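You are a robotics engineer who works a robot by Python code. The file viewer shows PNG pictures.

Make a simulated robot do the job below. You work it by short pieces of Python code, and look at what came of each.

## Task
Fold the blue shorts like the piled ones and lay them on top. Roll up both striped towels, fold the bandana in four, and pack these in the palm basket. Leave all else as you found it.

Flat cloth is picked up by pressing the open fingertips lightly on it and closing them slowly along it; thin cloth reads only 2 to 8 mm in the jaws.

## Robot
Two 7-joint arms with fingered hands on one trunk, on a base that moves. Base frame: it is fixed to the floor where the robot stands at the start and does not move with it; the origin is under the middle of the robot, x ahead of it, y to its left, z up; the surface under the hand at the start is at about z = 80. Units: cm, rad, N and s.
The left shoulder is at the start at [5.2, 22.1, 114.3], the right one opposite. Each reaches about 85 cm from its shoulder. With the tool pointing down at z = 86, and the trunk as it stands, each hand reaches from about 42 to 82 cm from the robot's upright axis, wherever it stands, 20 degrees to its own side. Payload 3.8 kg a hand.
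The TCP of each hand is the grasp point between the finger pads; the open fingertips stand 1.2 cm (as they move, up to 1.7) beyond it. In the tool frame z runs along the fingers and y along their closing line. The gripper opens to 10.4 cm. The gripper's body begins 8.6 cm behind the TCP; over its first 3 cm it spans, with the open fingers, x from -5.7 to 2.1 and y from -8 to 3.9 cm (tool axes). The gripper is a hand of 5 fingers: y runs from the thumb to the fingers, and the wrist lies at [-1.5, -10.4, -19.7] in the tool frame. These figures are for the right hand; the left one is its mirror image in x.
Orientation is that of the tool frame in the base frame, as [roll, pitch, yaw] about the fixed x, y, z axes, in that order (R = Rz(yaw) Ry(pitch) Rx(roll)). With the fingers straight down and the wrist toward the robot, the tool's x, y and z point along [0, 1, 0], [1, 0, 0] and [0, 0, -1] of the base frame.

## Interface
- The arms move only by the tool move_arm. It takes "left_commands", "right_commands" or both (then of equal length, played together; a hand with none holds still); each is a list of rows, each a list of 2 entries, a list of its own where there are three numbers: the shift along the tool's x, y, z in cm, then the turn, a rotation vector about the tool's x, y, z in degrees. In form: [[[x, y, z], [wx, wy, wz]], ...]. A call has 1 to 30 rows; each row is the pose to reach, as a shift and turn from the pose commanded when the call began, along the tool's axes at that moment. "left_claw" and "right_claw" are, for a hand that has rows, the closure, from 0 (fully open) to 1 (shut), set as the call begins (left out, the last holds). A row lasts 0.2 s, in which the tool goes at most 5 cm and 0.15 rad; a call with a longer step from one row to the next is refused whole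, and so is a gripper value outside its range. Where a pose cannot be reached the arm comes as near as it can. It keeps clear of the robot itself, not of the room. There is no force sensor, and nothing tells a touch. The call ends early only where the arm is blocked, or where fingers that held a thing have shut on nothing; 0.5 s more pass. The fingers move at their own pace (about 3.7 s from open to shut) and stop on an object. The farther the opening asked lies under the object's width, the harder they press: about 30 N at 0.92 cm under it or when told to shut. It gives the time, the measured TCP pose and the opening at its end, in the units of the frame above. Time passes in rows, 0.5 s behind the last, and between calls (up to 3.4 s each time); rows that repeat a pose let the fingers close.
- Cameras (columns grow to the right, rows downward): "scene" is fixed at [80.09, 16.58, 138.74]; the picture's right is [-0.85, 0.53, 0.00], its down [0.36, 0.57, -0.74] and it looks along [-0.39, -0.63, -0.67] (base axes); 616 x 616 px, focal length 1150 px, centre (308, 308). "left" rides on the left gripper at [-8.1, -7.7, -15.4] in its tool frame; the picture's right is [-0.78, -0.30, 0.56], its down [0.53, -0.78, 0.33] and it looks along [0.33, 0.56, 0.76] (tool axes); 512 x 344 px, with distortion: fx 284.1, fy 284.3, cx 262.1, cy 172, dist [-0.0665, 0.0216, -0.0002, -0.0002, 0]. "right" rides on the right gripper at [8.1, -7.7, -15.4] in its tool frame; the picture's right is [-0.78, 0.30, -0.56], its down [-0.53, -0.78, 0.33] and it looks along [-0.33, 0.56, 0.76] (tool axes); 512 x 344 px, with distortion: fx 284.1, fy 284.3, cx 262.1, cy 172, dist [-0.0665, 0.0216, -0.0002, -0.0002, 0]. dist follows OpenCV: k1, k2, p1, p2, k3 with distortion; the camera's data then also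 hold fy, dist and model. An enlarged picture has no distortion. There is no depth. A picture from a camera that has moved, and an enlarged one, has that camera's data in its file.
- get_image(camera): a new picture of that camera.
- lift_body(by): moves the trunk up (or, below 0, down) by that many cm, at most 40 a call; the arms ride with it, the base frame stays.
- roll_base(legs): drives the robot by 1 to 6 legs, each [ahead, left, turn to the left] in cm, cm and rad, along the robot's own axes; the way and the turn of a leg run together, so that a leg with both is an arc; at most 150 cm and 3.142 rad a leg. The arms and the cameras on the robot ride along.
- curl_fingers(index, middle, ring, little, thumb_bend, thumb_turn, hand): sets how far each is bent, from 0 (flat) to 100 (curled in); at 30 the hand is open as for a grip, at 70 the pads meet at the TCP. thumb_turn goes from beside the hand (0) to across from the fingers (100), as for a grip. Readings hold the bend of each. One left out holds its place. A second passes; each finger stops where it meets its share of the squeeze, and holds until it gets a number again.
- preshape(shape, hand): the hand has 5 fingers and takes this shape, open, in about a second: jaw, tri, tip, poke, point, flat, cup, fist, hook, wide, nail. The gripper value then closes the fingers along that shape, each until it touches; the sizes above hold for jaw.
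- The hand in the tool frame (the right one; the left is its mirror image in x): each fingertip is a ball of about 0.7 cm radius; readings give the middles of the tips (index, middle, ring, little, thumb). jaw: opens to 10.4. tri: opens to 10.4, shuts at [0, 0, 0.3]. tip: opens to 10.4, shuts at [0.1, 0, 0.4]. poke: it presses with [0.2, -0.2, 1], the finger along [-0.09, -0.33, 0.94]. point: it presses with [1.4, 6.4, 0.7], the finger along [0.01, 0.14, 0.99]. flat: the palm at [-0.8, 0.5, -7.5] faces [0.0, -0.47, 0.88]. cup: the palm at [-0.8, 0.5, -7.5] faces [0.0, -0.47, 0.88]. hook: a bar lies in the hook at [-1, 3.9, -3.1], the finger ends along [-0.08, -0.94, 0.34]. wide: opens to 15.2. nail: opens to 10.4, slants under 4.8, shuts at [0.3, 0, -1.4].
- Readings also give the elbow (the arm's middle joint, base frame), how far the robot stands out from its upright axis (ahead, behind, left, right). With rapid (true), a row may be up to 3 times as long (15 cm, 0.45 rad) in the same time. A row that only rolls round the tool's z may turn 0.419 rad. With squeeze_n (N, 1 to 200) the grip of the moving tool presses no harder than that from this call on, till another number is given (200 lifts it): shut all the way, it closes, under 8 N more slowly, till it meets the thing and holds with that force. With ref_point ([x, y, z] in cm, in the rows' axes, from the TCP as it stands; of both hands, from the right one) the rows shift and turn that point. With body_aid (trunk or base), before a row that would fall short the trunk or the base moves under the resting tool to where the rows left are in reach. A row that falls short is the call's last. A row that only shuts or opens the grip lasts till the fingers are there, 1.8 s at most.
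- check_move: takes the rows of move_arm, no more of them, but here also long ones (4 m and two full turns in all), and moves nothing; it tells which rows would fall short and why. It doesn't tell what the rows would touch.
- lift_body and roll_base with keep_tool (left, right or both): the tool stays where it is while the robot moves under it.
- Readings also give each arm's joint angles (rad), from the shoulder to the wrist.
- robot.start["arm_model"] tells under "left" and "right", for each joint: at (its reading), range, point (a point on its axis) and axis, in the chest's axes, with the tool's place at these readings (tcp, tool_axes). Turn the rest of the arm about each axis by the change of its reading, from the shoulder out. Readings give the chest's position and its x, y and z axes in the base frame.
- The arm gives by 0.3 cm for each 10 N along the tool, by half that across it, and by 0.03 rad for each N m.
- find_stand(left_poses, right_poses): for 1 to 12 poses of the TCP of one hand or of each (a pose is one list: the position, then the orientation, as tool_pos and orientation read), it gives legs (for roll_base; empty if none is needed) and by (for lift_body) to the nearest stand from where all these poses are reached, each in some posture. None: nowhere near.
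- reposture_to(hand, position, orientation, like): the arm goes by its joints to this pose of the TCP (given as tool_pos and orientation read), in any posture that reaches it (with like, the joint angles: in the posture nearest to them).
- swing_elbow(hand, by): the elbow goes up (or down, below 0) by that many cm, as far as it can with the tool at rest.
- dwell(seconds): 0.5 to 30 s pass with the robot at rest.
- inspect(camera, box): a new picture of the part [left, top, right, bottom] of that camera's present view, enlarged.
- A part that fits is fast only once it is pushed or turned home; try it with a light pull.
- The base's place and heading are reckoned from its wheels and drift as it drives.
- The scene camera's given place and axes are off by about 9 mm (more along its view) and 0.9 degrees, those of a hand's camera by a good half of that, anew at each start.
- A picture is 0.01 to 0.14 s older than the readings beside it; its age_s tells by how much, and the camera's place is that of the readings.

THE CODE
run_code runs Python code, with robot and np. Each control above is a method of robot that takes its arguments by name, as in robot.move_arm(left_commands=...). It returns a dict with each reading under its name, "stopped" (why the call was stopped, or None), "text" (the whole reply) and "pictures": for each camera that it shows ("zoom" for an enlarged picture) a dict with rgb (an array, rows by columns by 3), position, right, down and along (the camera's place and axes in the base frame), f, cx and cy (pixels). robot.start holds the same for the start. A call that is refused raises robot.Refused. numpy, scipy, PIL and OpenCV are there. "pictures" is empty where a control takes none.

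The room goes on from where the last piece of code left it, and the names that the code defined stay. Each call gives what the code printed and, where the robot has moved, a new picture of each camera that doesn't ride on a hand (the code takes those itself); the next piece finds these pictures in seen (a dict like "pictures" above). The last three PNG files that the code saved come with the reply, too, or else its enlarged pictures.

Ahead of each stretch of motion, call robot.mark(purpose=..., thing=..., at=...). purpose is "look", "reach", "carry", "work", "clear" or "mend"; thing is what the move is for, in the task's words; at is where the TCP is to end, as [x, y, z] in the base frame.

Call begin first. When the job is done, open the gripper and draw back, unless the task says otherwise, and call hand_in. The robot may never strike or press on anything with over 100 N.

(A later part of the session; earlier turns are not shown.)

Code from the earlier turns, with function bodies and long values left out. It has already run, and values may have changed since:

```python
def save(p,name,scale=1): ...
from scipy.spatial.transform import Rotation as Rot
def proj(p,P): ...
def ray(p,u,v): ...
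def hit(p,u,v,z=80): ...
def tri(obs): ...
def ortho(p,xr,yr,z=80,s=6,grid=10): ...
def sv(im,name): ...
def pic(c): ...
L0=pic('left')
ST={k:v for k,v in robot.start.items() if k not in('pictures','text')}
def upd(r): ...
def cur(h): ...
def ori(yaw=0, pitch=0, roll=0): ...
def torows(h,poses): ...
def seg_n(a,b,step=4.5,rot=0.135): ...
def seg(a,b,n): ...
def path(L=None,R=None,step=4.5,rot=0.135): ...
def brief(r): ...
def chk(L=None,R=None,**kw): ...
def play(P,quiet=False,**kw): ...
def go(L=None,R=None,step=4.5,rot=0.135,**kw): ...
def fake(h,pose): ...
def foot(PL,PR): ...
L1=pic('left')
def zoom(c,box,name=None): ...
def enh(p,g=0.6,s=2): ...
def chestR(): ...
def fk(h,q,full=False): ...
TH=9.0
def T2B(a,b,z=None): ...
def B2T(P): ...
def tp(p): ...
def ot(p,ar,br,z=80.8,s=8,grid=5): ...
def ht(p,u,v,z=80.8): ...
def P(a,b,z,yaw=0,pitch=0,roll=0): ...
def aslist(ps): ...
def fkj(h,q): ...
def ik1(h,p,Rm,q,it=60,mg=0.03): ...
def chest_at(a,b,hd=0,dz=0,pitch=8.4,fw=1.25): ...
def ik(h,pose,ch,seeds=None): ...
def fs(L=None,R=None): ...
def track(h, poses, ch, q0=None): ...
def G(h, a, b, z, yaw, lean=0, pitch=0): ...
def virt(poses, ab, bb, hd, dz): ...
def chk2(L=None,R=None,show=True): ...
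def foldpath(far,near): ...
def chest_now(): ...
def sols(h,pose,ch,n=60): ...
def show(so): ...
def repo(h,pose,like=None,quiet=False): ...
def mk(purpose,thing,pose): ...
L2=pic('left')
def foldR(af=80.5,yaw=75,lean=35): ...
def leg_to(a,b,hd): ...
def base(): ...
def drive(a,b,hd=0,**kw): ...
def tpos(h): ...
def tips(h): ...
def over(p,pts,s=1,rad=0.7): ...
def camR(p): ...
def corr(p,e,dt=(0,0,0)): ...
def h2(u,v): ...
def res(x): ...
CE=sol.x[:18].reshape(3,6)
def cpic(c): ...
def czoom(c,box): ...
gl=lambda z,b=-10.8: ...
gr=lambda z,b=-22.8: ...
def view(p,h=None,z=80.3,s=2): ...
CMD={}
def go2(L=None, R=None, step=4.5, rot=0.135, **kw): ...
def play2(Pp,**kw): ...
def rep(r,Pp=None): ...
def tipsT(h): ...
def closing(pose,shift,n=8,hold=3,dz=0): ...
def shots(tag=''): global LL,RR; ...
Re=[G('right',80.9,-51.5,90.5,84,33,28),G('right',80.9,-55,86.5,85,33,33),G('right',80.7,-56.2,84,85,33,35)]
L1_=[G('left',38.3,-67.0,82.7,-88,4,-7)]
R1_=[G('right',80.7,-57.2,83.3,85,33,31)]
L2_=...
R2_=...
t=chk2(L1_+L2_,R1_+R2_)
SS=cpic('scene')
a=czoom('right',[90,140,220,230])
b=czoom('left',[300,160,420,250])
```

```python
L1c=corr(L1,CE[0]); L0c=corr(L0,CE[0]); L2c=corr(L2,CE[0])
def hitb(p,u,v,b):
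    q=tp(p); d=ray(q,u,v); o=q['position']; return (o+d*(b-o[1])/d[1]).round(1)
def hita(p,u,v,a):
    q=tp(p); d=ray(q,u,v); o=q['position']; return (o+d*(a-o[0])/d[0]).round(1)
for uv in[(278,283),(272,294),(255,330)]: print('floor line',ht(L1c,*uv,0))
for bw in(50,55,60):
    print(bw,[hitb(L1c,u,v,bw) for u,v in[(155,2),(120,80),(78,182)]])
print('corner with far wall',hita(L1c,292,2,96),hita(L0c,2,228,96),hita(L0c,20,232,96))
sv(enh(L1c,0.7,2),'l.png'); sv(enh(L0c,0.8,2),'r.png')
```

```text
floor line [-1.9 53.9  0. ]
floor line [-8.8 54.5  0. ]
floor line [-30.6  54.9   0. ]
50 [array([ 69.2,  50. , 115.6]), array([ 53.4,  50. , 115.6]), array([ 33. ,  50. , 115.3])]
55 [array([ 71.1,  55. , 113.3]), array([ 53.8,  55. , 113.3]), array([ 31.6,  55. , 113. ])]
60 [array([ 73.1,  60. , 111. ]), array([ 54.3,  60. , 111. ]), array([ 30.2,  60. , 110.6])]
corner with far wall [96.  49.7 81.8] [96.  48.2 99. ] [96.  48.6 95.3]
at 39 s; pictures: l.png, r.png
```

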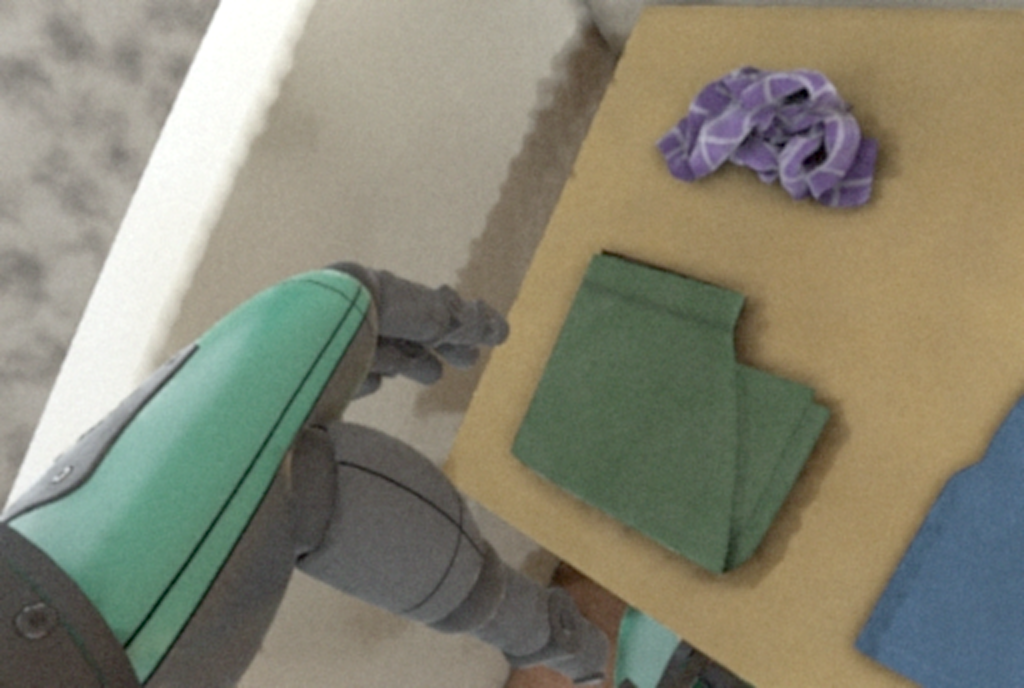

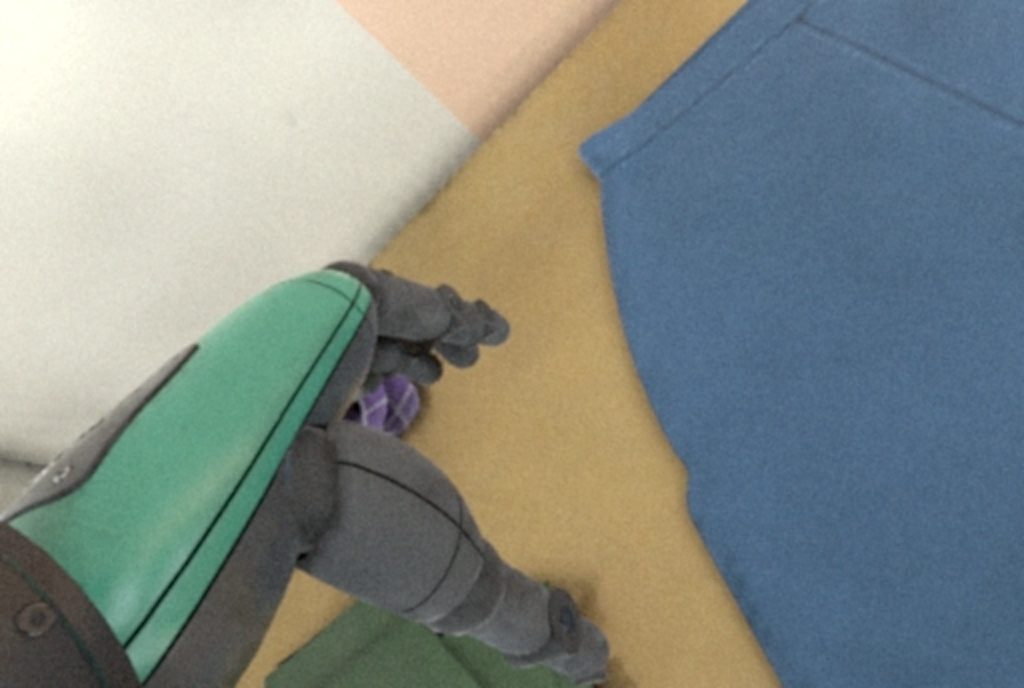

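```python
def predict(h,poses,ch=None,q=None,step=4):
    ch=ch or chest_now(); q=np.array(ST[h+'_joint angles'] if q is None else q); out=[]
    p,Rm,_,_=fkj(h,q); last=(ch[1]@p+ch[0],Rot.from_matrix(ch[1]@Rm))
    for tg in poses:
        ok=True
        for ps in seg(last,tg,seg_n(last,tg,step)):
            q,o=ik1(h,ch[1].T@(ps[0]-ch[0]),ch[1].T@ps[1].as_matrix(),q,40); ok&=o
        last=tg; out.append((q.round(2),B2T(ch[1]@fkj(h,q)[3][3]+ch[0]).round(0),ok))
    return out
def pp(h,poses,**kw):
    o=predict(h,poses,**kw); print(h,[(list(map(int,e)),ok) for q,e,ok in o],'q',o[-1][0]); return o[-1][0]
el=lambda z,b=-43,a=55.6,pt=0: G('left',a,b,z,-4,0,pt)
er=lambda z,b=-65.8,a=55.6,pt=0: G('right',a,b,z,4,0,pt)
Ls=[G('left',50,-45,97,-25,0,0),el(87),el(81.5)];Rs=[G('right',60,-68,96,25,8,3),er(87),er(81.5)]
chk2(Ls,Rs); pp('left',Ls);pp('right',Rs)
```

```text
every row is in reach
left [([28, -9, 119], True), ([31, -13, 117], True), ([33, -14, 115], True)] q [ 2.33  0.13 -2.04  1.82  1.24 -0.96  1.54]
right [([26, -93, 105], True), ([24, -93, 106], True), ([24, -93, 106], True)] q [ 1.25  1.75 -1.05  2.42  1.01 -1.07  1.07]
at 39 s; pictures: scene
```

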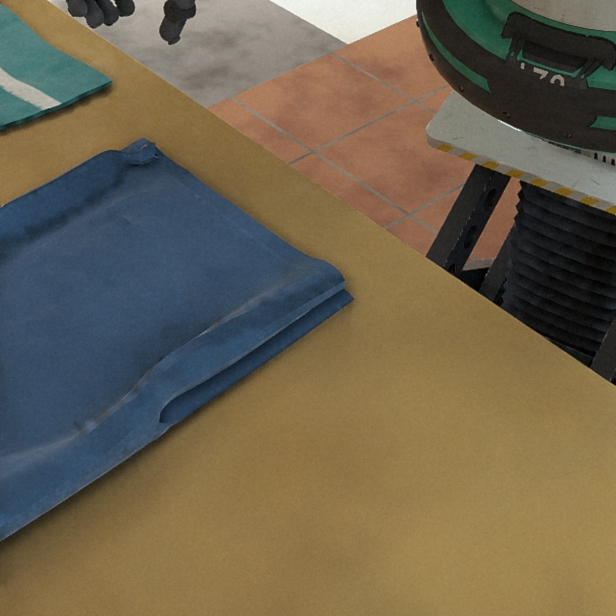

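```python
mk('reach','blue shorts',er(86))
r=go2([Ls[0],el(86)],[Rs[0],er(86)],left_claw=0.42,right_claw=0.42)
LL=cpic('left');RR=cpic('right');sv(view(LL,'left',81),'l.png');sv(view(RR,'right',81),'r.png')
sv(np.hstack([ot(LL,(42,68),(-56,-32),81.2,20,2),ot(RR,(42,68),(-76,-52),80.8,20,2)]),'o.png'); print(tipsT('left'),tipsT('right'))
```

```text
t 42.5
  left [ 55.54 -43.11  86.03] err [-0.06 -0.11  0.03] 0.1deg w 5.85 elbowT [ 31. -13. 116.] bend [47.0, 47.0, 47.0, 47.0, 49.0, 100.0]
  right [ 55.64 -65.99  85.99] err [ 0.04 -0.19 -0.01] 0.3deg w 5.87 elbowT [ 24. -93. 106.] bend [47.0, 47.0, 47.0, 47.0, 48.0, 100.0]
[[ 59.18 -43.86  85.66]
 [ 59.37 -42.25  85.75]
 [ 59.4  -40.7   86.  ]
 [ 59.72 -39.16  87.23]
 [ 51.78 -42.92  85.7 ]] [[ 59.23 -65.16  85.59]
 [ 59.39 -66.75  85.58]
 [ 59.58 -68.55  85.98]
 [ 59.99 -69.94  87.22]
 [ 51.93 -66.29  85.61]]
at 43 s; pictures: scene, l.png, r.png, o.png
```

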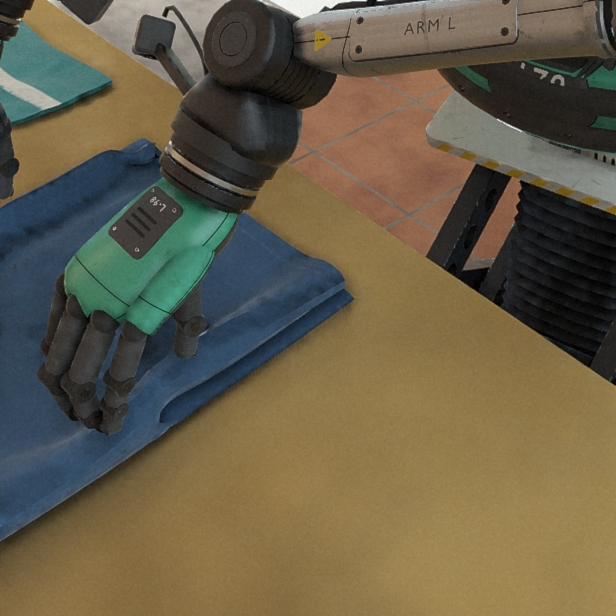

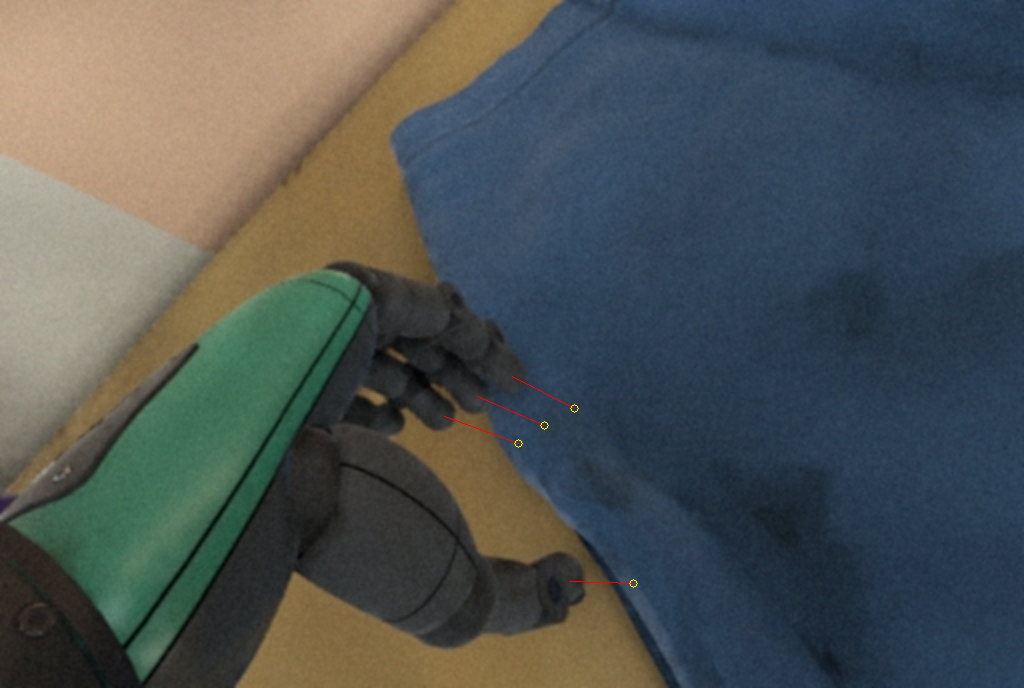

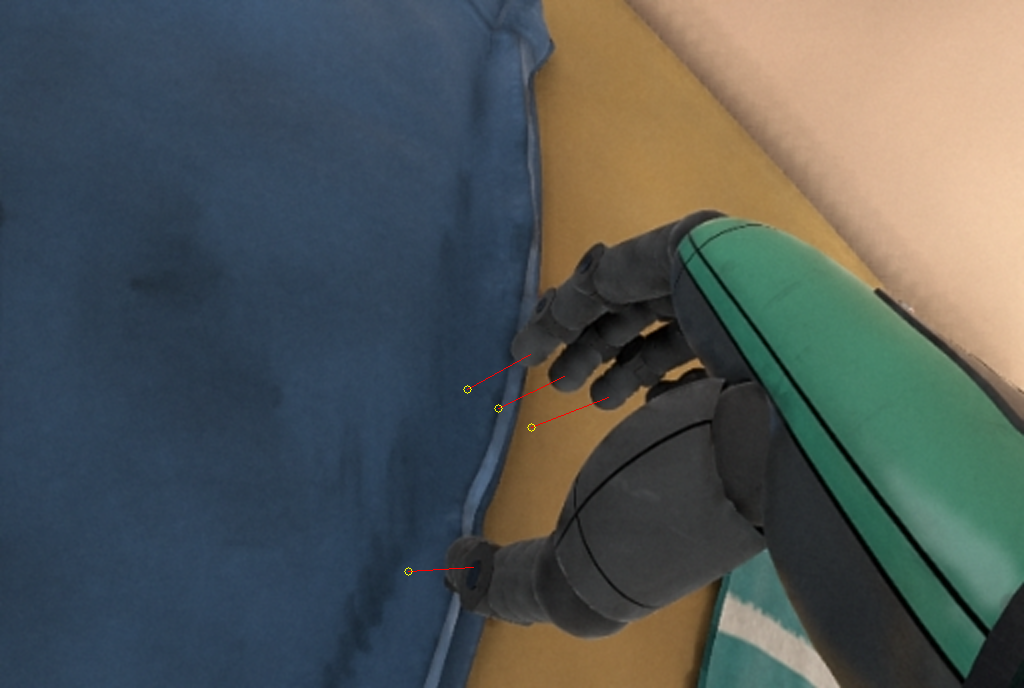

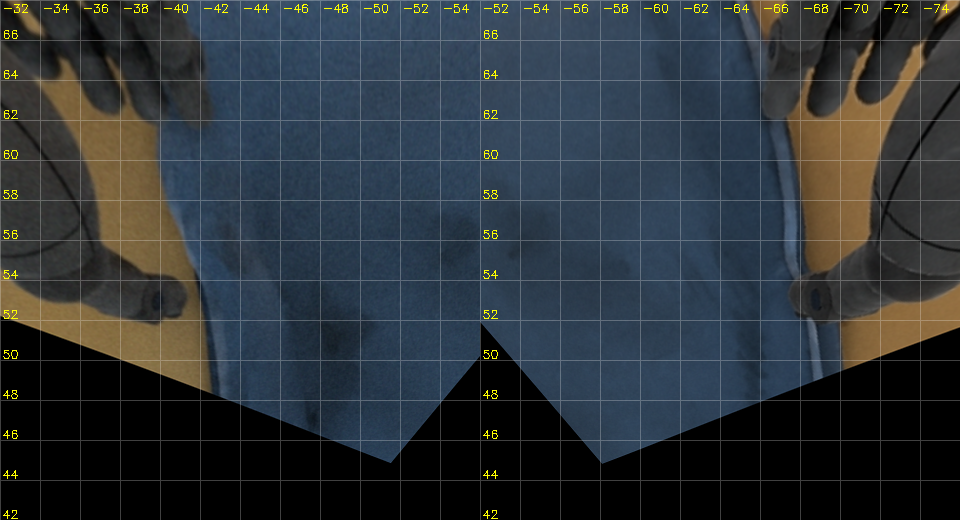

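```python
r=go2([el(82.5,-44.2),el(81.3,-44.2)],[er(82.5,-66.2),er(81.3,-66.2)],step=[2,0.6])
print(tipsT('left')[:,2],tipsT('right')[:,2])
```

```text
t 44.0
  left [ 55.47 -44.36  81.55] err [-0.13 -0.16  0.25] 0.4deg w 5.93 elbowT [ 33. -15. 114.] bend [47.0, 47.0, 47.0, 47.0, 48.0, 100.0]
  right [ 55.65 -66.29  81.72] err [ 0.05 -0.09  0.42] 0.4deg w 5.88 elbowT [ 24. -93. 106.] bend [47.0, 47.0, 47.0, 47.0, 48.0, 100.0]
[81.19 81.23 81.53 82.77 81.21] [81.33 81.32 81.72 82.97 81.33]
at 44 s; pictures: scene
```

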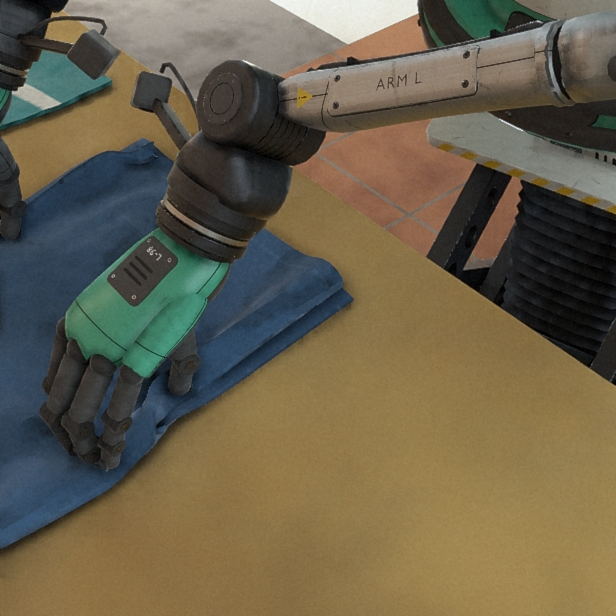

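```python
mk('work','blue shorts',er(88))
r=play2({'left':[el(81.3,-44.2)]*12,'right':[er(81.4,-66.2)]*12},left_claw=1.0,right_claw=1.0)
r=go2([el(88,-44.0,56.2)],[er(88,-66.4,56.2)],step=1.5)
shots()
```

```text
t 49.6
  left [ 55.5  -44.29  81.67] err [-0.1  -0.09  0.37] 0.4deg w 0.0 elbowT [ 33. -15. 115.] bend [69.0, 70.0, 71.0, 72.0, 66.0, 100.0]
  right [ 55.63 -66.19  81.81] err [0.03 0.01 0.41] 0.5deg w 0.0 elbowT [ 24. -93. 106.] bend [70.0, 71.0, 72.0, 72.0, 63.0, 100.0]
t 51.1
  left [ 56.07 -44.24  87.97] err [-0.13 -0.24 -0.03] 0.1deg w 0.0 elbowT [ 32. -14. 117.] bend [69.0, 70.0, 71.0, 72.0, 66.0, 100.0]
  right [ 56.27 -66.44  87.96] err [ 0.07 -0.04 -0.04] 0.3deg w 0.0 elbowT [ 24. -93. 106.] bend [70.0, 71.0, 72.0, 72.0, 63.0, 100.0]
at 51 s; pictures: scene, l.png, r.png
```

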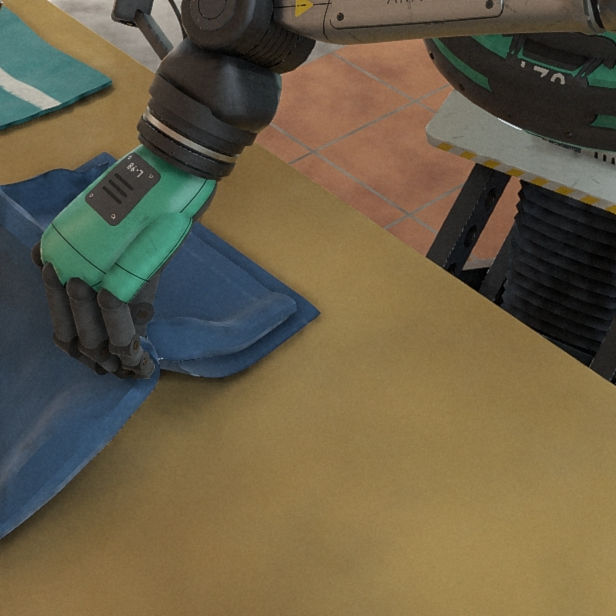

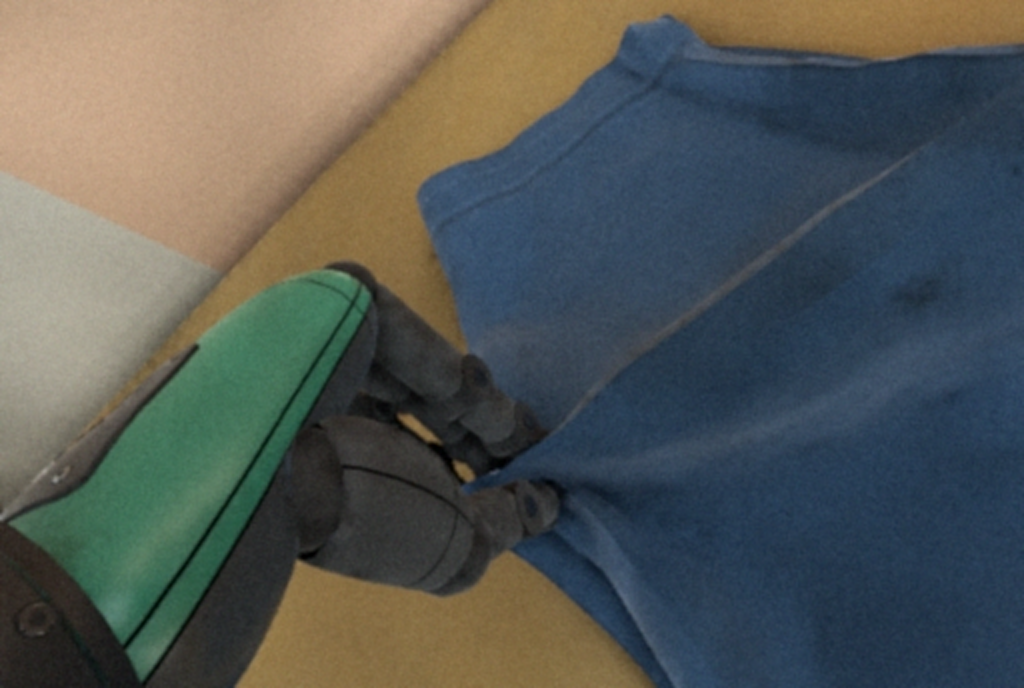

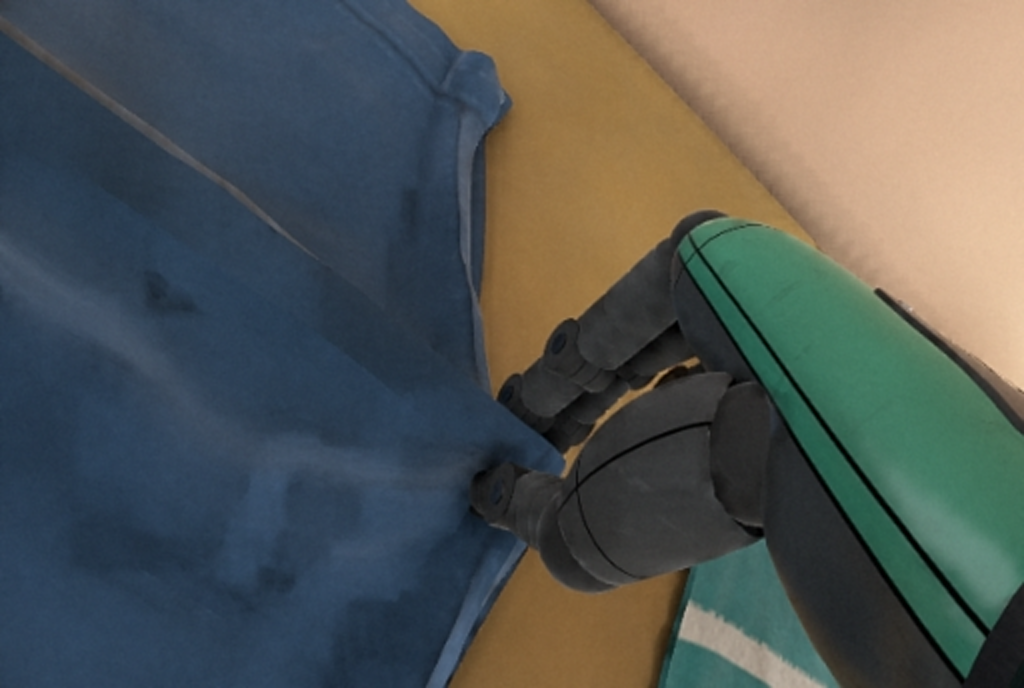

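```python
def lift(by,**kw):
    r=upd(robot.lift_body(by=by,**kw)); CMD.clear(); print('stopped',r['stopped'],'chest',B2T(ST['chest position']).round(1),'pitch',np.degrees(np.arcsin(ST['chest axes'][2][0])).round(1),ST['trunk travel left (down, up)']); rep(r); return r
mk('carry','blue shorts',er(113))
r=lift(25); shots()
```

```text
stopped None chest [  1.4 -45.9 130.2] pitch 1.1 [-37.2, 8.4]
t 55.1
  left [ 56.19 -44.24 112.78]  w 0.0 elbowT [ 28. -15. 128.] bend [68.0, 70.0, 71.0, 72.0, 66.0, 100.0]
  right [ 56.3  -66.45 112.79]  w 0.0 elbowT [ 24. -92. 127.] bend [70.0, 71.0, 72.0, 72.0, 64.0, 100.0]
at 56 s; pictures: scene, l.png, r.png
```

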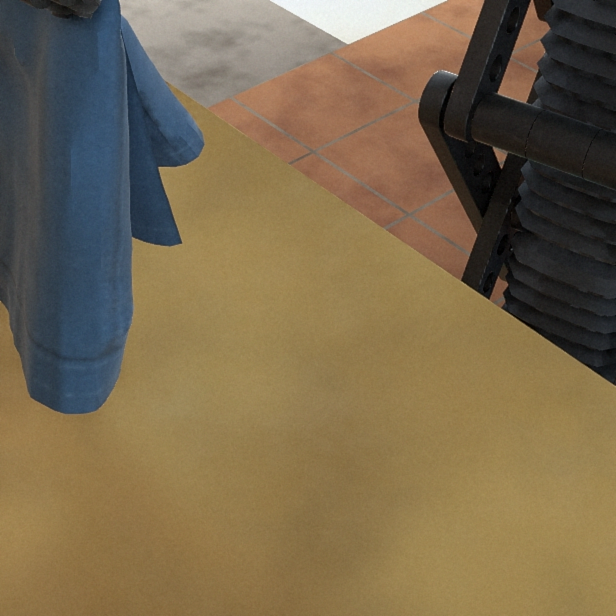

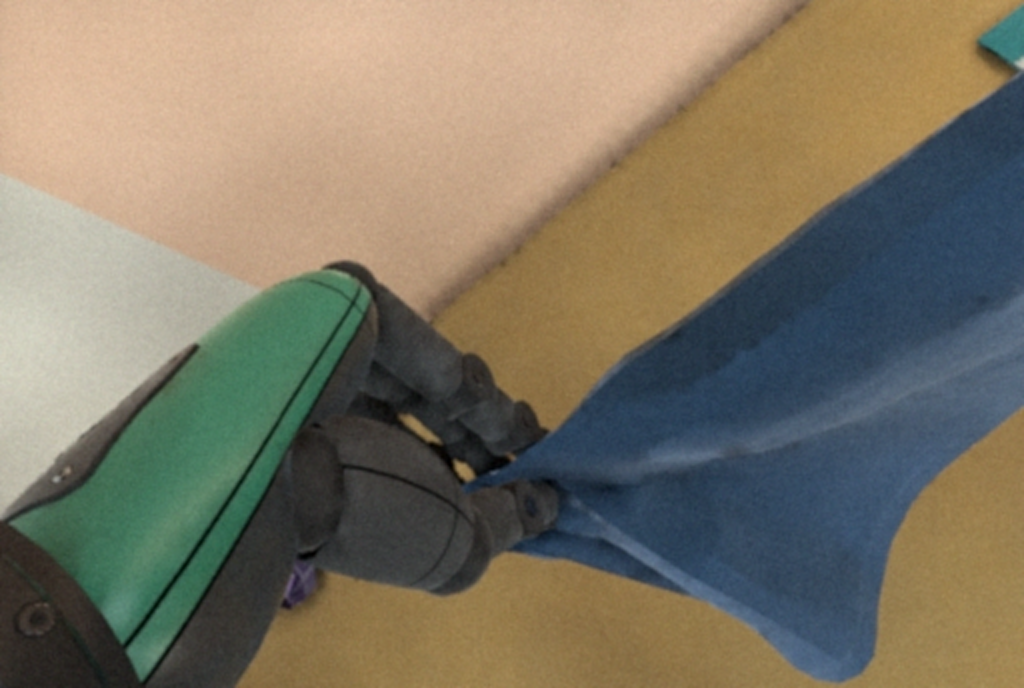

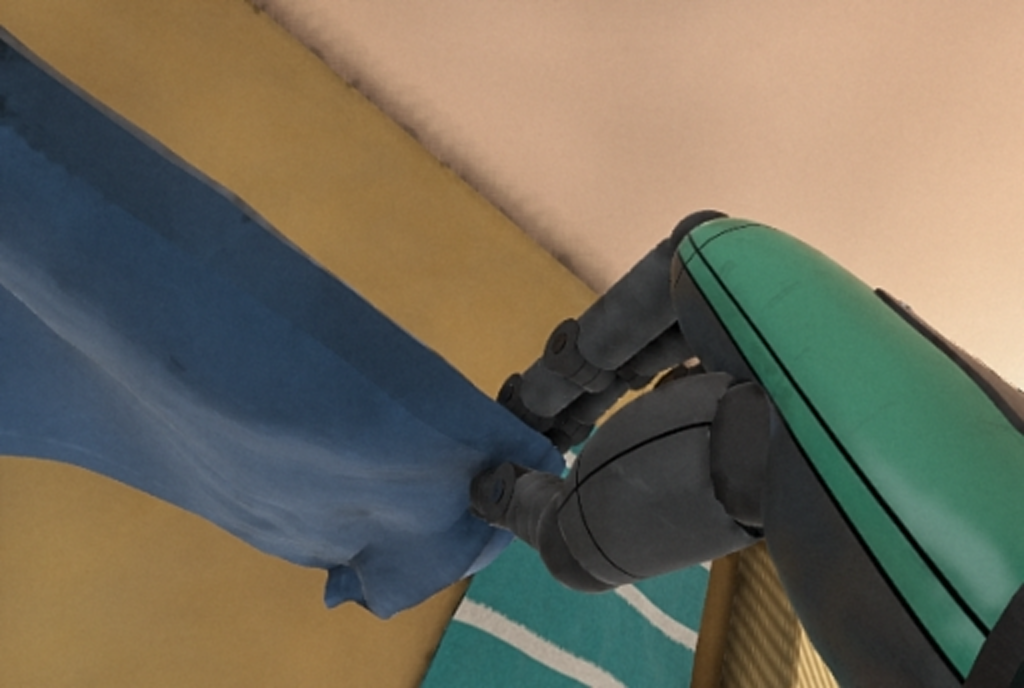

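```python
SS=cpic('scene')
print('waist end',hita(SS,70,412,58),hita(SS,70,412,60),'leg',hita(SS,181,244,53),hita(SS,200,150,50))
def chest_v(a,b,hd,dz=0):
    x,y,th=ST['robot x, y, heading']; Rn=Rot.from_euler('z',th); Rv=Rot.from_euler('z',TH+hd,degrees=True); c,M=chest_now()
    return T2B(a,b,dz)+(Rv*Rn.inv()).apply(c-[x,y,0]),(Rv*Rn.inv()).as_matrix()@M
def lay(bl=26.2,sp=23.0):
    pts=[(63,114,10),(61,110.5,14),(54,103,22),(46,95,32),(39,87.5,42),(36.5,84.8,45)]
    return [G('left',a,bl,z,-4,0,p) for a,z,p in pts],[G('right',a,bl-sp,z,4,0,p) for a,z,p in pts]
Ls,Rs=lay()
for st in[(-6,-5,10),(-10,-5,10),(-10,-10,15),(-10,0,5),(-14,-3,5)]:
    ch=chest_v(*st); print(st); pp('left',Ls,ch=ch); pp('right',Rs,ch=ch); chk2(virt(Ls,*st,0),virt(Rs,*st,0))
```

```text
waist end [ 58.  -47.7  79.3] [ 60.  -43.2  84.4] leg [ 53.  -39.4  96.8] [ 50.  -41.2 101. ]
(-6, -5, 10)
left [([17, 32, 128], True), ([14, 35, 125], True), ([7, 41, 121], True), ([-2, 42, 115], True), ([-14, 29, 104], True), ([-14, 17, 101], True)] q [-0.25  0.02  0.2   1.62 -1.37  0.45  1.36]
right [([28, -23, 124], True), ([27, -25, 121], True), ([24, -30, 115], True), ([20, -32, 110], True), ([16, -31, 106], True), ([14, -30, 105], True)] q [ 0.54  0.3  -1.61  1.48 -0.92 -1.47  1.92]
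every row is in reach
(-10, -5, 10)
left [([16, 21, 131], False), ([16, 21, 130], False), ([16, 23, 125], False), ([12, 26, 117], False), ([6, 26, 109], False), ([4, 25, 108], False)] q [ 0.59  0.18 -0.08  0.06  2.74 -1.08 -2.69]
right [([23, -19, 127], True), ([23, -22, 122], True), ([21, -28, 116], True), ([16, -31, 110], True), ([12, -30, 107], True), ([11, -29, 105], True)] q [ 0.56  0.29 -1.54  1.41 -0.9  -1.37  1.92]
left hand would fall short: row 1 (row 1: the arm is stretched; short by 1.2 cm and 0.0 rad; another posture of the arm reaches the last pose; with body_aid the robot looks for a place from which the rows are in reach)
(-10, -10, 15)
left [([13, 23, 129], False), ([14, 18, 129], False), ([13, 20, 125], False), ([10, 22, 118], False), ([5, 22, 111], False), ([3, 22, 109], False)] q [ 0.67  0.22 -0.33  0.06  2.83 -1.03 -2.57]
right [([24, -20, 128], True), ([25, -24, 123], True), ([23, -29, 116], True), ([19, -31, 111], True), ([15, -30, 107], True), ([14, -29, 106], True)] q [ 0.62  0.19 -1.58  1.3  -0.82 -1.45  1.95]
left hand would fall short: row 1, 2 (row 1: the arm is stretched; short by 6.1 cm and 0.017 rad; another posture of the arm reaches the last pose; with body_aid the robot looks for a place from which the rows are in reach)
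(-10, 0, 5)
left [([17, 32, 129], True), ([14, 37, 126], True), ([8, 43, 121], True), ([0, 45, 116], True), ([-7, 43, 110], True), ([-9, 43, 109], True)] q [ 0.09  0.83 -0.85  1.62 -1.46 -0.59  2.28]
right [([22, -17, 126], True), ([21, -20, 122], True), ([18, -26, 115], True), ([13, -29, 110], True), ([9, -29, 106], True), ([7, -29, 105], True)] q [ 0.5   0.38 -1.47  1.48 -0.99 -1.25  1.9 ]
every row is in reach
(-14, -3, 5)
left [([14, 23, 130], False), ([15, 22, 129], False), ([14, 23, 125], False), ([11, 26, 117], False), ([5, 26, 110], False), ([3, 26, 108], False)] q [ 0.61  0.18 -0.08  0.06  2.83 -1.02 -2.75]
right [([17, -17, 128], False), ([16, -13, 129], False), ([14, -10, 125], False), ([10, -9, 117], False), ([4, -10, 110], False), ([2, -10, 108], False)] q [ 0.6  -0.37 -1.57  0.06 -1.25 -1.06  2.61]
left hand would fall short: row 1 (row 1: the arm is stretched; short by 4.1 cm and 0.017 rad; another posture of the arm reaches the last pose; with body_aid the robot looks for a place from which the rows are in reach) | right hand would fall short: row 1 (row 1: the arm is stretched; short by 3.8 cm and 0.017 rad; another posture of the arm reaches the last pose; with body_aid the robot looks for a place from whic
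at 59 s; pictures: scene
```

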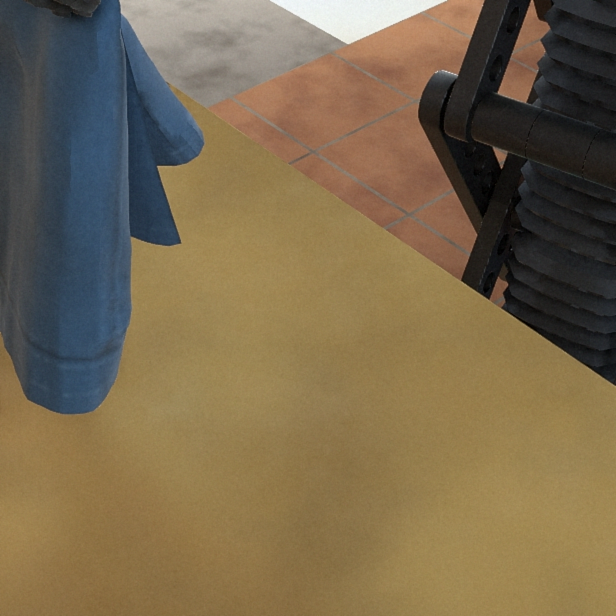

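```python
def swingq(h,by,q=None,ch=None):
    ch=ch or chest_now(); q=np.array(ST[h+'_joint angles'] if q is None else q); p,Rm,J,ps=fkj(h,q); z0=(ch[1]@ps[3])[2]
    for k in range(200):
        _,_,J,ps=fkj(h,q); z=(ch[1]@ps[3])[2]
        if abs(z-z0)>=abs(by): break
        n=np.linalg.svd(J)[2][-1]; dz=(ch[1]@fkj(h,q+0.01*n)[3][3])[2]-z
        q,_=ik1(h,p,Rm,q+0.03*n*np.sign(dz*by))
    return q
def lay(bl=26.2,sp=23.0):
    pts=[(61,114,8),(59.5,110.5,12),(53,103,20),(45.5,95,30),(39,87.5,40),(36.5,84.8,43)]
    return [G('left',a,bl,z,-4,0,p) for a,z,p in pts],[G('right',a,bl-sp,z,4,0,p) for a,z,p in pts]
Ls,Rs=lay()
for st in[(-6,-9,10),(-7,-11,8),(-8,-8,10),(-6,-12,12)]:
    ch=chest_v(*st); print(st); pp('left',Ls,ch=ch); pp('left',Ls,ch=ch,q=swingq('left',-10)); pp('right',Rs,ch=ch); chk2(virt(Ls,*st,0),virt(Rs,*st,0))
```

```text
(-6, -9, 10)
left [([15, 30, 128], True), ([13, 33, 126], True), ([5, 38, 122], True), ([-3, 39, 117], True), ([-13, 29, 106], True), ([-15, 22, 103], True)] q [-0.25  0.36  0.01  1.59 -0.94  0.26  1.24]
left [([16, 27, 123], True), ([14, 29, 119], True), ([4, 32, 112], True), ([-6, 33, 109], True), ([-13, 30, 106], True), ([-14, 28, 106], True)] q [-0.22  0.61 -0.23  1.58  0.32  0.18  0.22]
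right [([27, -24, 125], True), ([27, -26, 122], True), ([25, -30, 116], True), ([21, -32, 111], True), ([17, -31, 107], True), ([16, -30, 106], True)] q [ 0.62  0.18 -1.68  1.39 -0.79 -1.5   1.92]
every row is in reach
(-7, -11, 8)
left [([15, 28, 128], True), ([12, 31, 126], True), ([5, 36, 122], True), ([-4, 37, 117], True), ([-13, 28, 106], True), ([-15, 23, 104], True)] q [-0.24  0.43  0.02  1.54 -0.74  0.26  1.12]
left [([16, 25, 124], True), ([13, 27, 119], True), ([4, 31, 113], True), ([-6, 32, 109], True), ([-12, 29, 107], True), ([-14, 28, 107], True)] q [-0.21  0.68 -0.23  1.54  0.48  0.22  0.14]
right [([25, -22, 127], True), ([25, -25, 123], True), ([23, -30, 117], True), ([20, -32, 111], True), ([16, -30, 108], True), ([14, -29, 106], True)] q [ 0.66  0.07 -1.71  1.27 -0.74 -1.46  1.94]
every row is in reach
(-8, -8, 10)
left [([15, 28, 129], True), ([13, 32, 126], True), ([5, 37, 122], True), ([-3, 39, 116], True), ([-13, 30, 106], True), ([-15, 24, 103], True)] q [-0.19  0.37 -0.05  1.55 -0.87  0.21  1.19]
left [([16, 25, 125], True), ([13, 28, 120], True), ([4, 32, 112], True), ([-6, 33, 108], True), ([-13, 30, 105], True), ([-15, 29, 105], True)] q [-0.15  0.57 -0.25  1.55  0.28  0.15  0.23]
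right [([25, -22, 126], True), ([25, -25, 122], True), ([23, -29, 116], True), ([19, -31, 111], True), ([15, -31, 107], True), ([14, -30, 106], True)] q [ 0.62  0.21 -1.63  1.38 -0.8  -1.44  1.91]
every row is in reach
(-6, -12, 12)
left [([15, 26, 128], True), ([12, 29, 126], True), ([4, 35, 122], True), ([-4, 35, 116], True), ([-13, 28, 107], True), ([-14, 24, 105], True)] q [-0.17  0.55 -0.14  1.51 -0.39  0.23  0.87]
left [([16, 23, 125], True), ([13, 25, 120], True), ([4, 29, 112], True), ([-6, 30, 109], True), ([-12, 29, 108], True), ([-13, 29, 108], True)] q [-0.09  0.76 -0.41  1.51  0.67  0.26  0.03]
right [([27, -24, 126], True), ([27, -26, 122], True), ([26, -30, 116], True), ([22, -32, 111], True), ([18, -31, 107], True), ([16, -29, 106], True)] q [ 0.65  0.1  -1.7   1.3  -0.73 -1.53  1.94]
every row is in reach
at 59 s; pictures: scene
```

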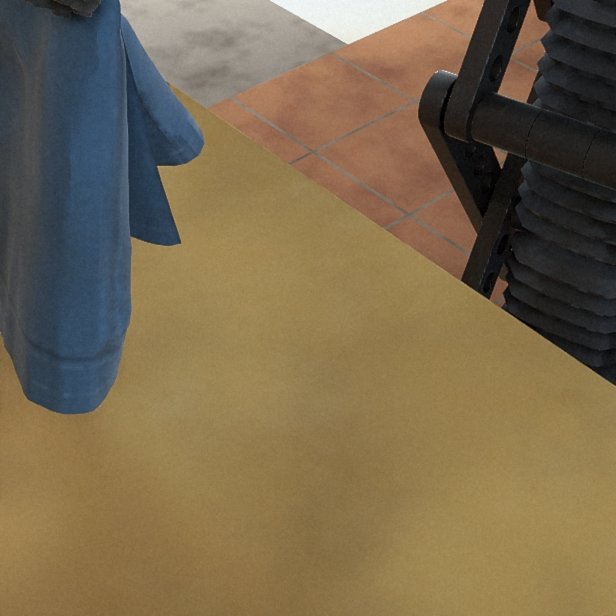

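```python
st=(-6,-12,14.5); chk2(virt(Ls,*st,0),virt(Rs,*st,0))
mk('carry','blue shorts',Rs[0])
r=drive(*st); CMD.clear(); rep(r)
LL=cpic('left');RR=cpic('right');sv(view(LL),'l.png');sv(view(RR),'r.png')
sv(np.hstack([ot(LL,(24,100),(-20,45),82.3,10,5),ot(RR,(24,100),(-20,45),82.3,10,5)]),'o.png')
```

```text
every row is in reach
leg [-1.3  34.76  0.  ] -> base (np.float64(-6.45), np.float64(-11.78), np.float64(14.32)) t 61.8 stopped None
t 61.8
  left [ 45.96 -10.99 112.95]  w 0.0 elbowT [ 18.  18. 128.] bend [68.0, 70.0, 71.0, 72.0, 66.0, 100.0]
  right [ 46.08 -33.21 112.96]  w 0.0 elbowT [ 13. -59. 127.] bend [70.0, 71.0, 72.0, 72.0, 64.0, 100.0]
at 62 s; pictures: scene, l.png, r.png, o.png
```

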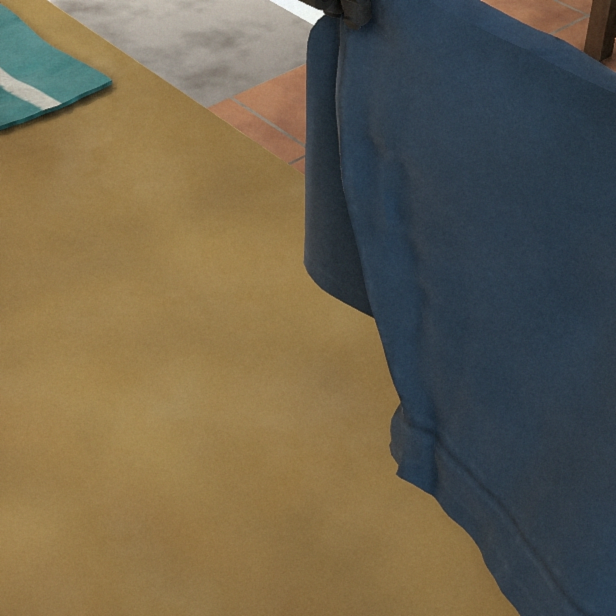

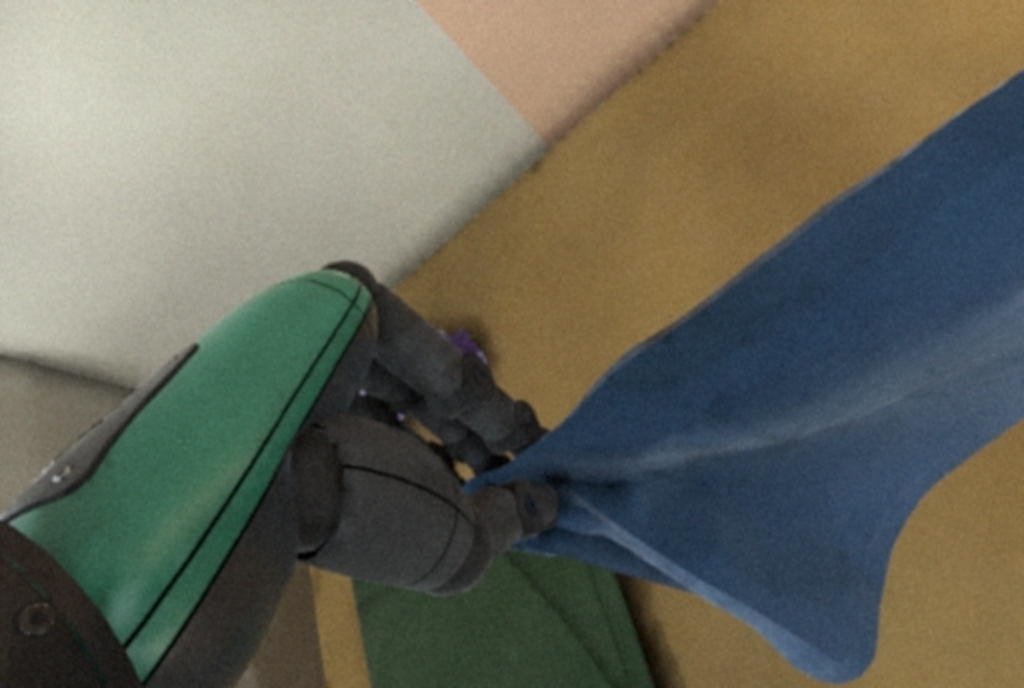

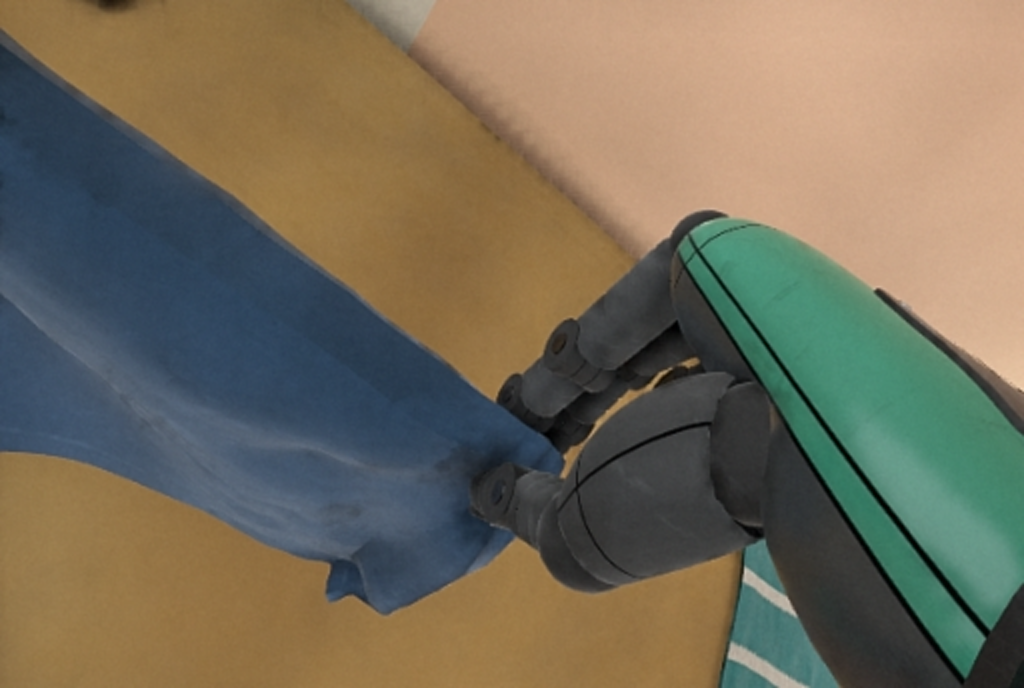

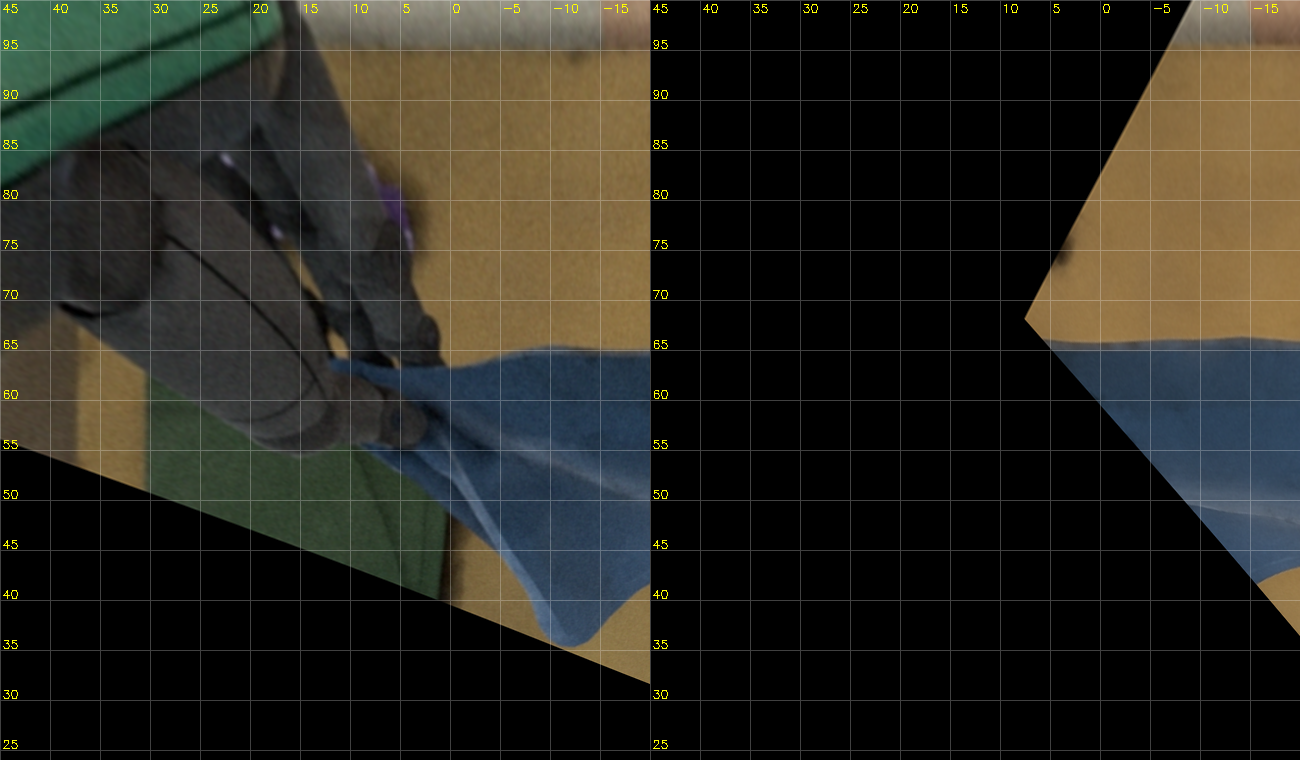

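```python
def lay(bl=25.6,sp=23.0):
    pts=[(63,114.5,25),(62.5,110,28),(59.5,103,32),(55,99,35),(47,93.5,38),(40,87.7,42),(36.3,85.2,43)]
    return [G('left',a,bl,z,-4,0,p) for a,z,p in pts],[G('right',a,bl-sp,z,4,0,p) for a,z,p in pts]
Ls,Rs=lay()
L0_=[G('left',54,5,115,-4,0,10)];R0_=[G('right',54,-17.7,115,4,0,10)]
pp('left',L0_+Ls);pp('right',R0_+Rs);t=chk2(L0_+Ls,R0_+Rs)
if t.startswith('every'):
    r=go2(L0_+Ls[:1],R0_+Rs[:1],step=3.2); shots()
```

```text
left [([14, 26, 128], True), ([12, 28, 126], True), ([11, 28, 123], True), ([8, 30, 119], True), ([3, 31, 115], True), ([-5, 30, 110], True), ([-12, 28, 107], True), ([-15, 26, 106], True)] q [-0.09  0.66 -0.33  1.51  0.17  0.2   0.41]
right [([25, -46, 120], True), ([28, -27, 122], True), ([27, -28, 119], True), ([26, -30, 115], True), ([24, -31, 113], True), ([21, -32, 109], True), ([18, -31, 106], True), ([16, -31, 105], True)] q [ 0.57  0.16 -1.59  1.36 -0.82 -1.51  1.89]
every row is in reach
t 67.6
  left [ 63.04  25.4  114.41] err [ 0.04 -0.2  -0.09] 0.5deg w 0.0 elbowT [ 13.  27. 126.] bend [67.0, 69.0, 71.0, 72.0, 67.0, 100.0]
  right [ 62.94   2.92 114.52] err [-0.06  0.32  0.02] 0.3deg w 0.0 elbowT [ 28. -27. 122.] bend [70.0, 71.0, 72.0, 72.0, 64.0, 100.0]
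at 68 s; pictures: scene, l.png, r.png
```

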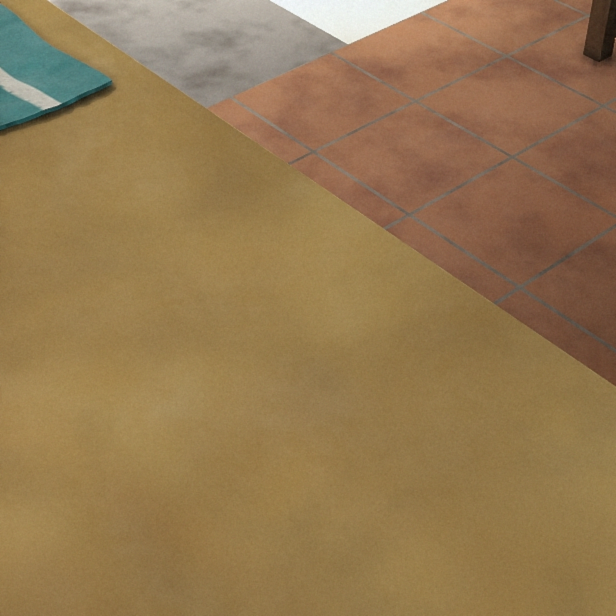

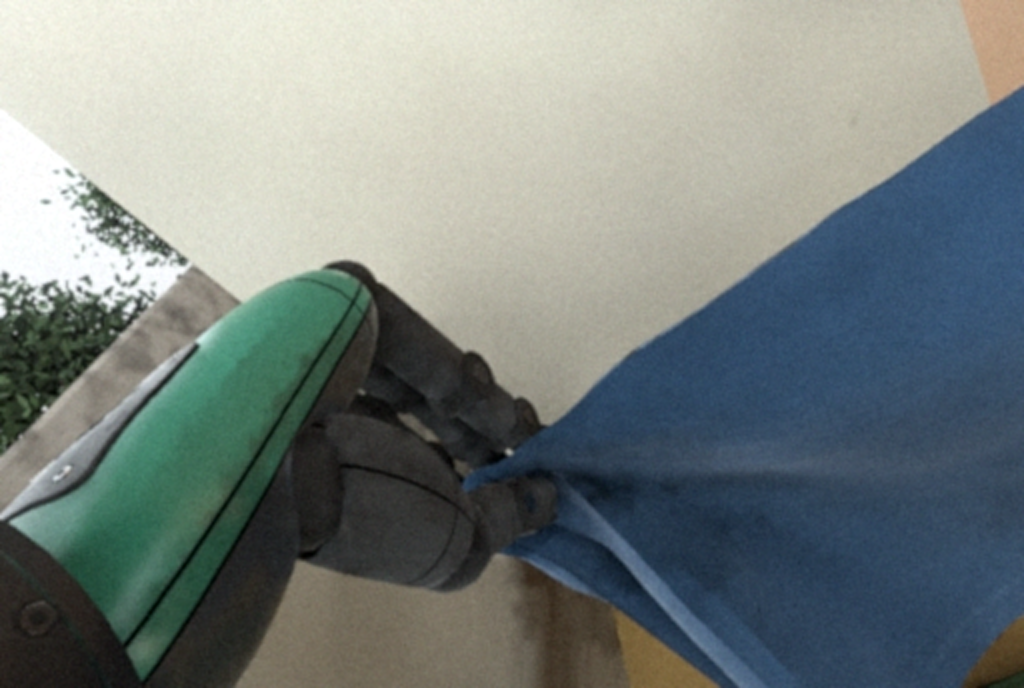

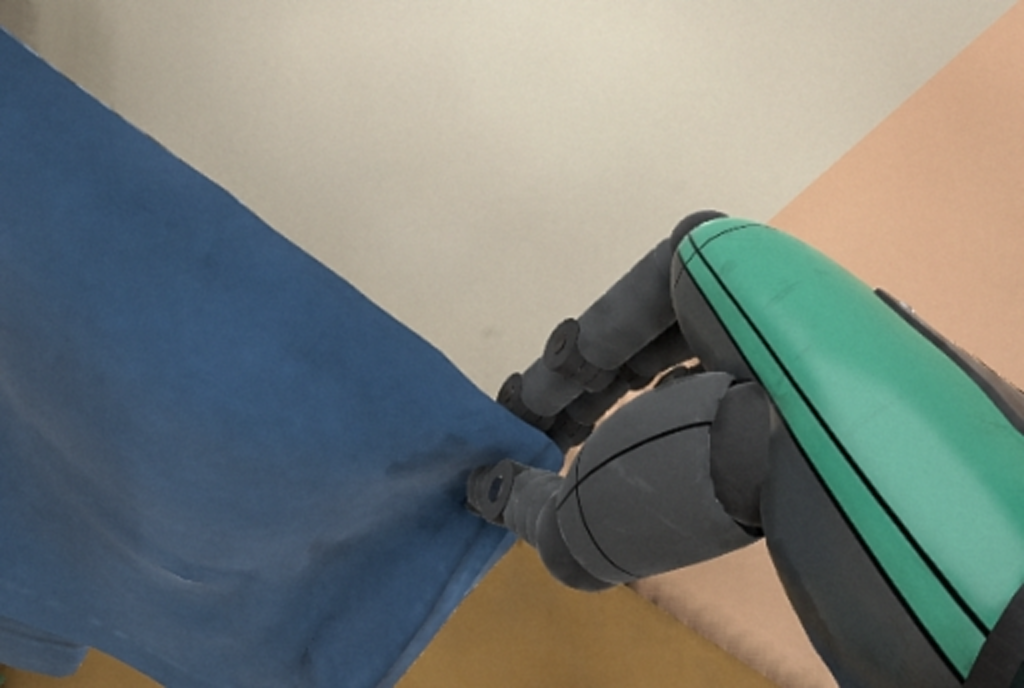

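```python
def lay(bl=25.4,sp=22.4):
    pts=[(61,110,28),(58.5,103,32),(54,99,35),(47,93.5,38),(40,87.7,42),(36.3,85.4,43)]
    return [G('left',a,bl,z,-4,0,p) for a,z,p in pts],[G('right',a,bl-sp,z,4,0,p) for a,z,p in pts]
Ls,Rs=lay()
mk('carry','blue shorts',Rs[-1])
r=go2(Ls[:5],Rs[:5],step=2.5); shots()
```

```text
t 72.7
  left [39.99 25.26 87.68] err [-0.01 -0.14 -0.02] 0.2deg w 0.0 elbowT [-12.  27. 107.] bend [67.0, 69.0, 71.0, 72.0, 67.0, 100.0]
  right [39.91  2.89 87.64] err [-0.09 -0.11 -0.06] 0.3deg w 0.0 elbowT [ 18. -31. 106.] bend [70.0, 71.0, 72.0, 72.0, 64.0, 100.0]
at 73 s; pictures: scene, l.png, r.png
```

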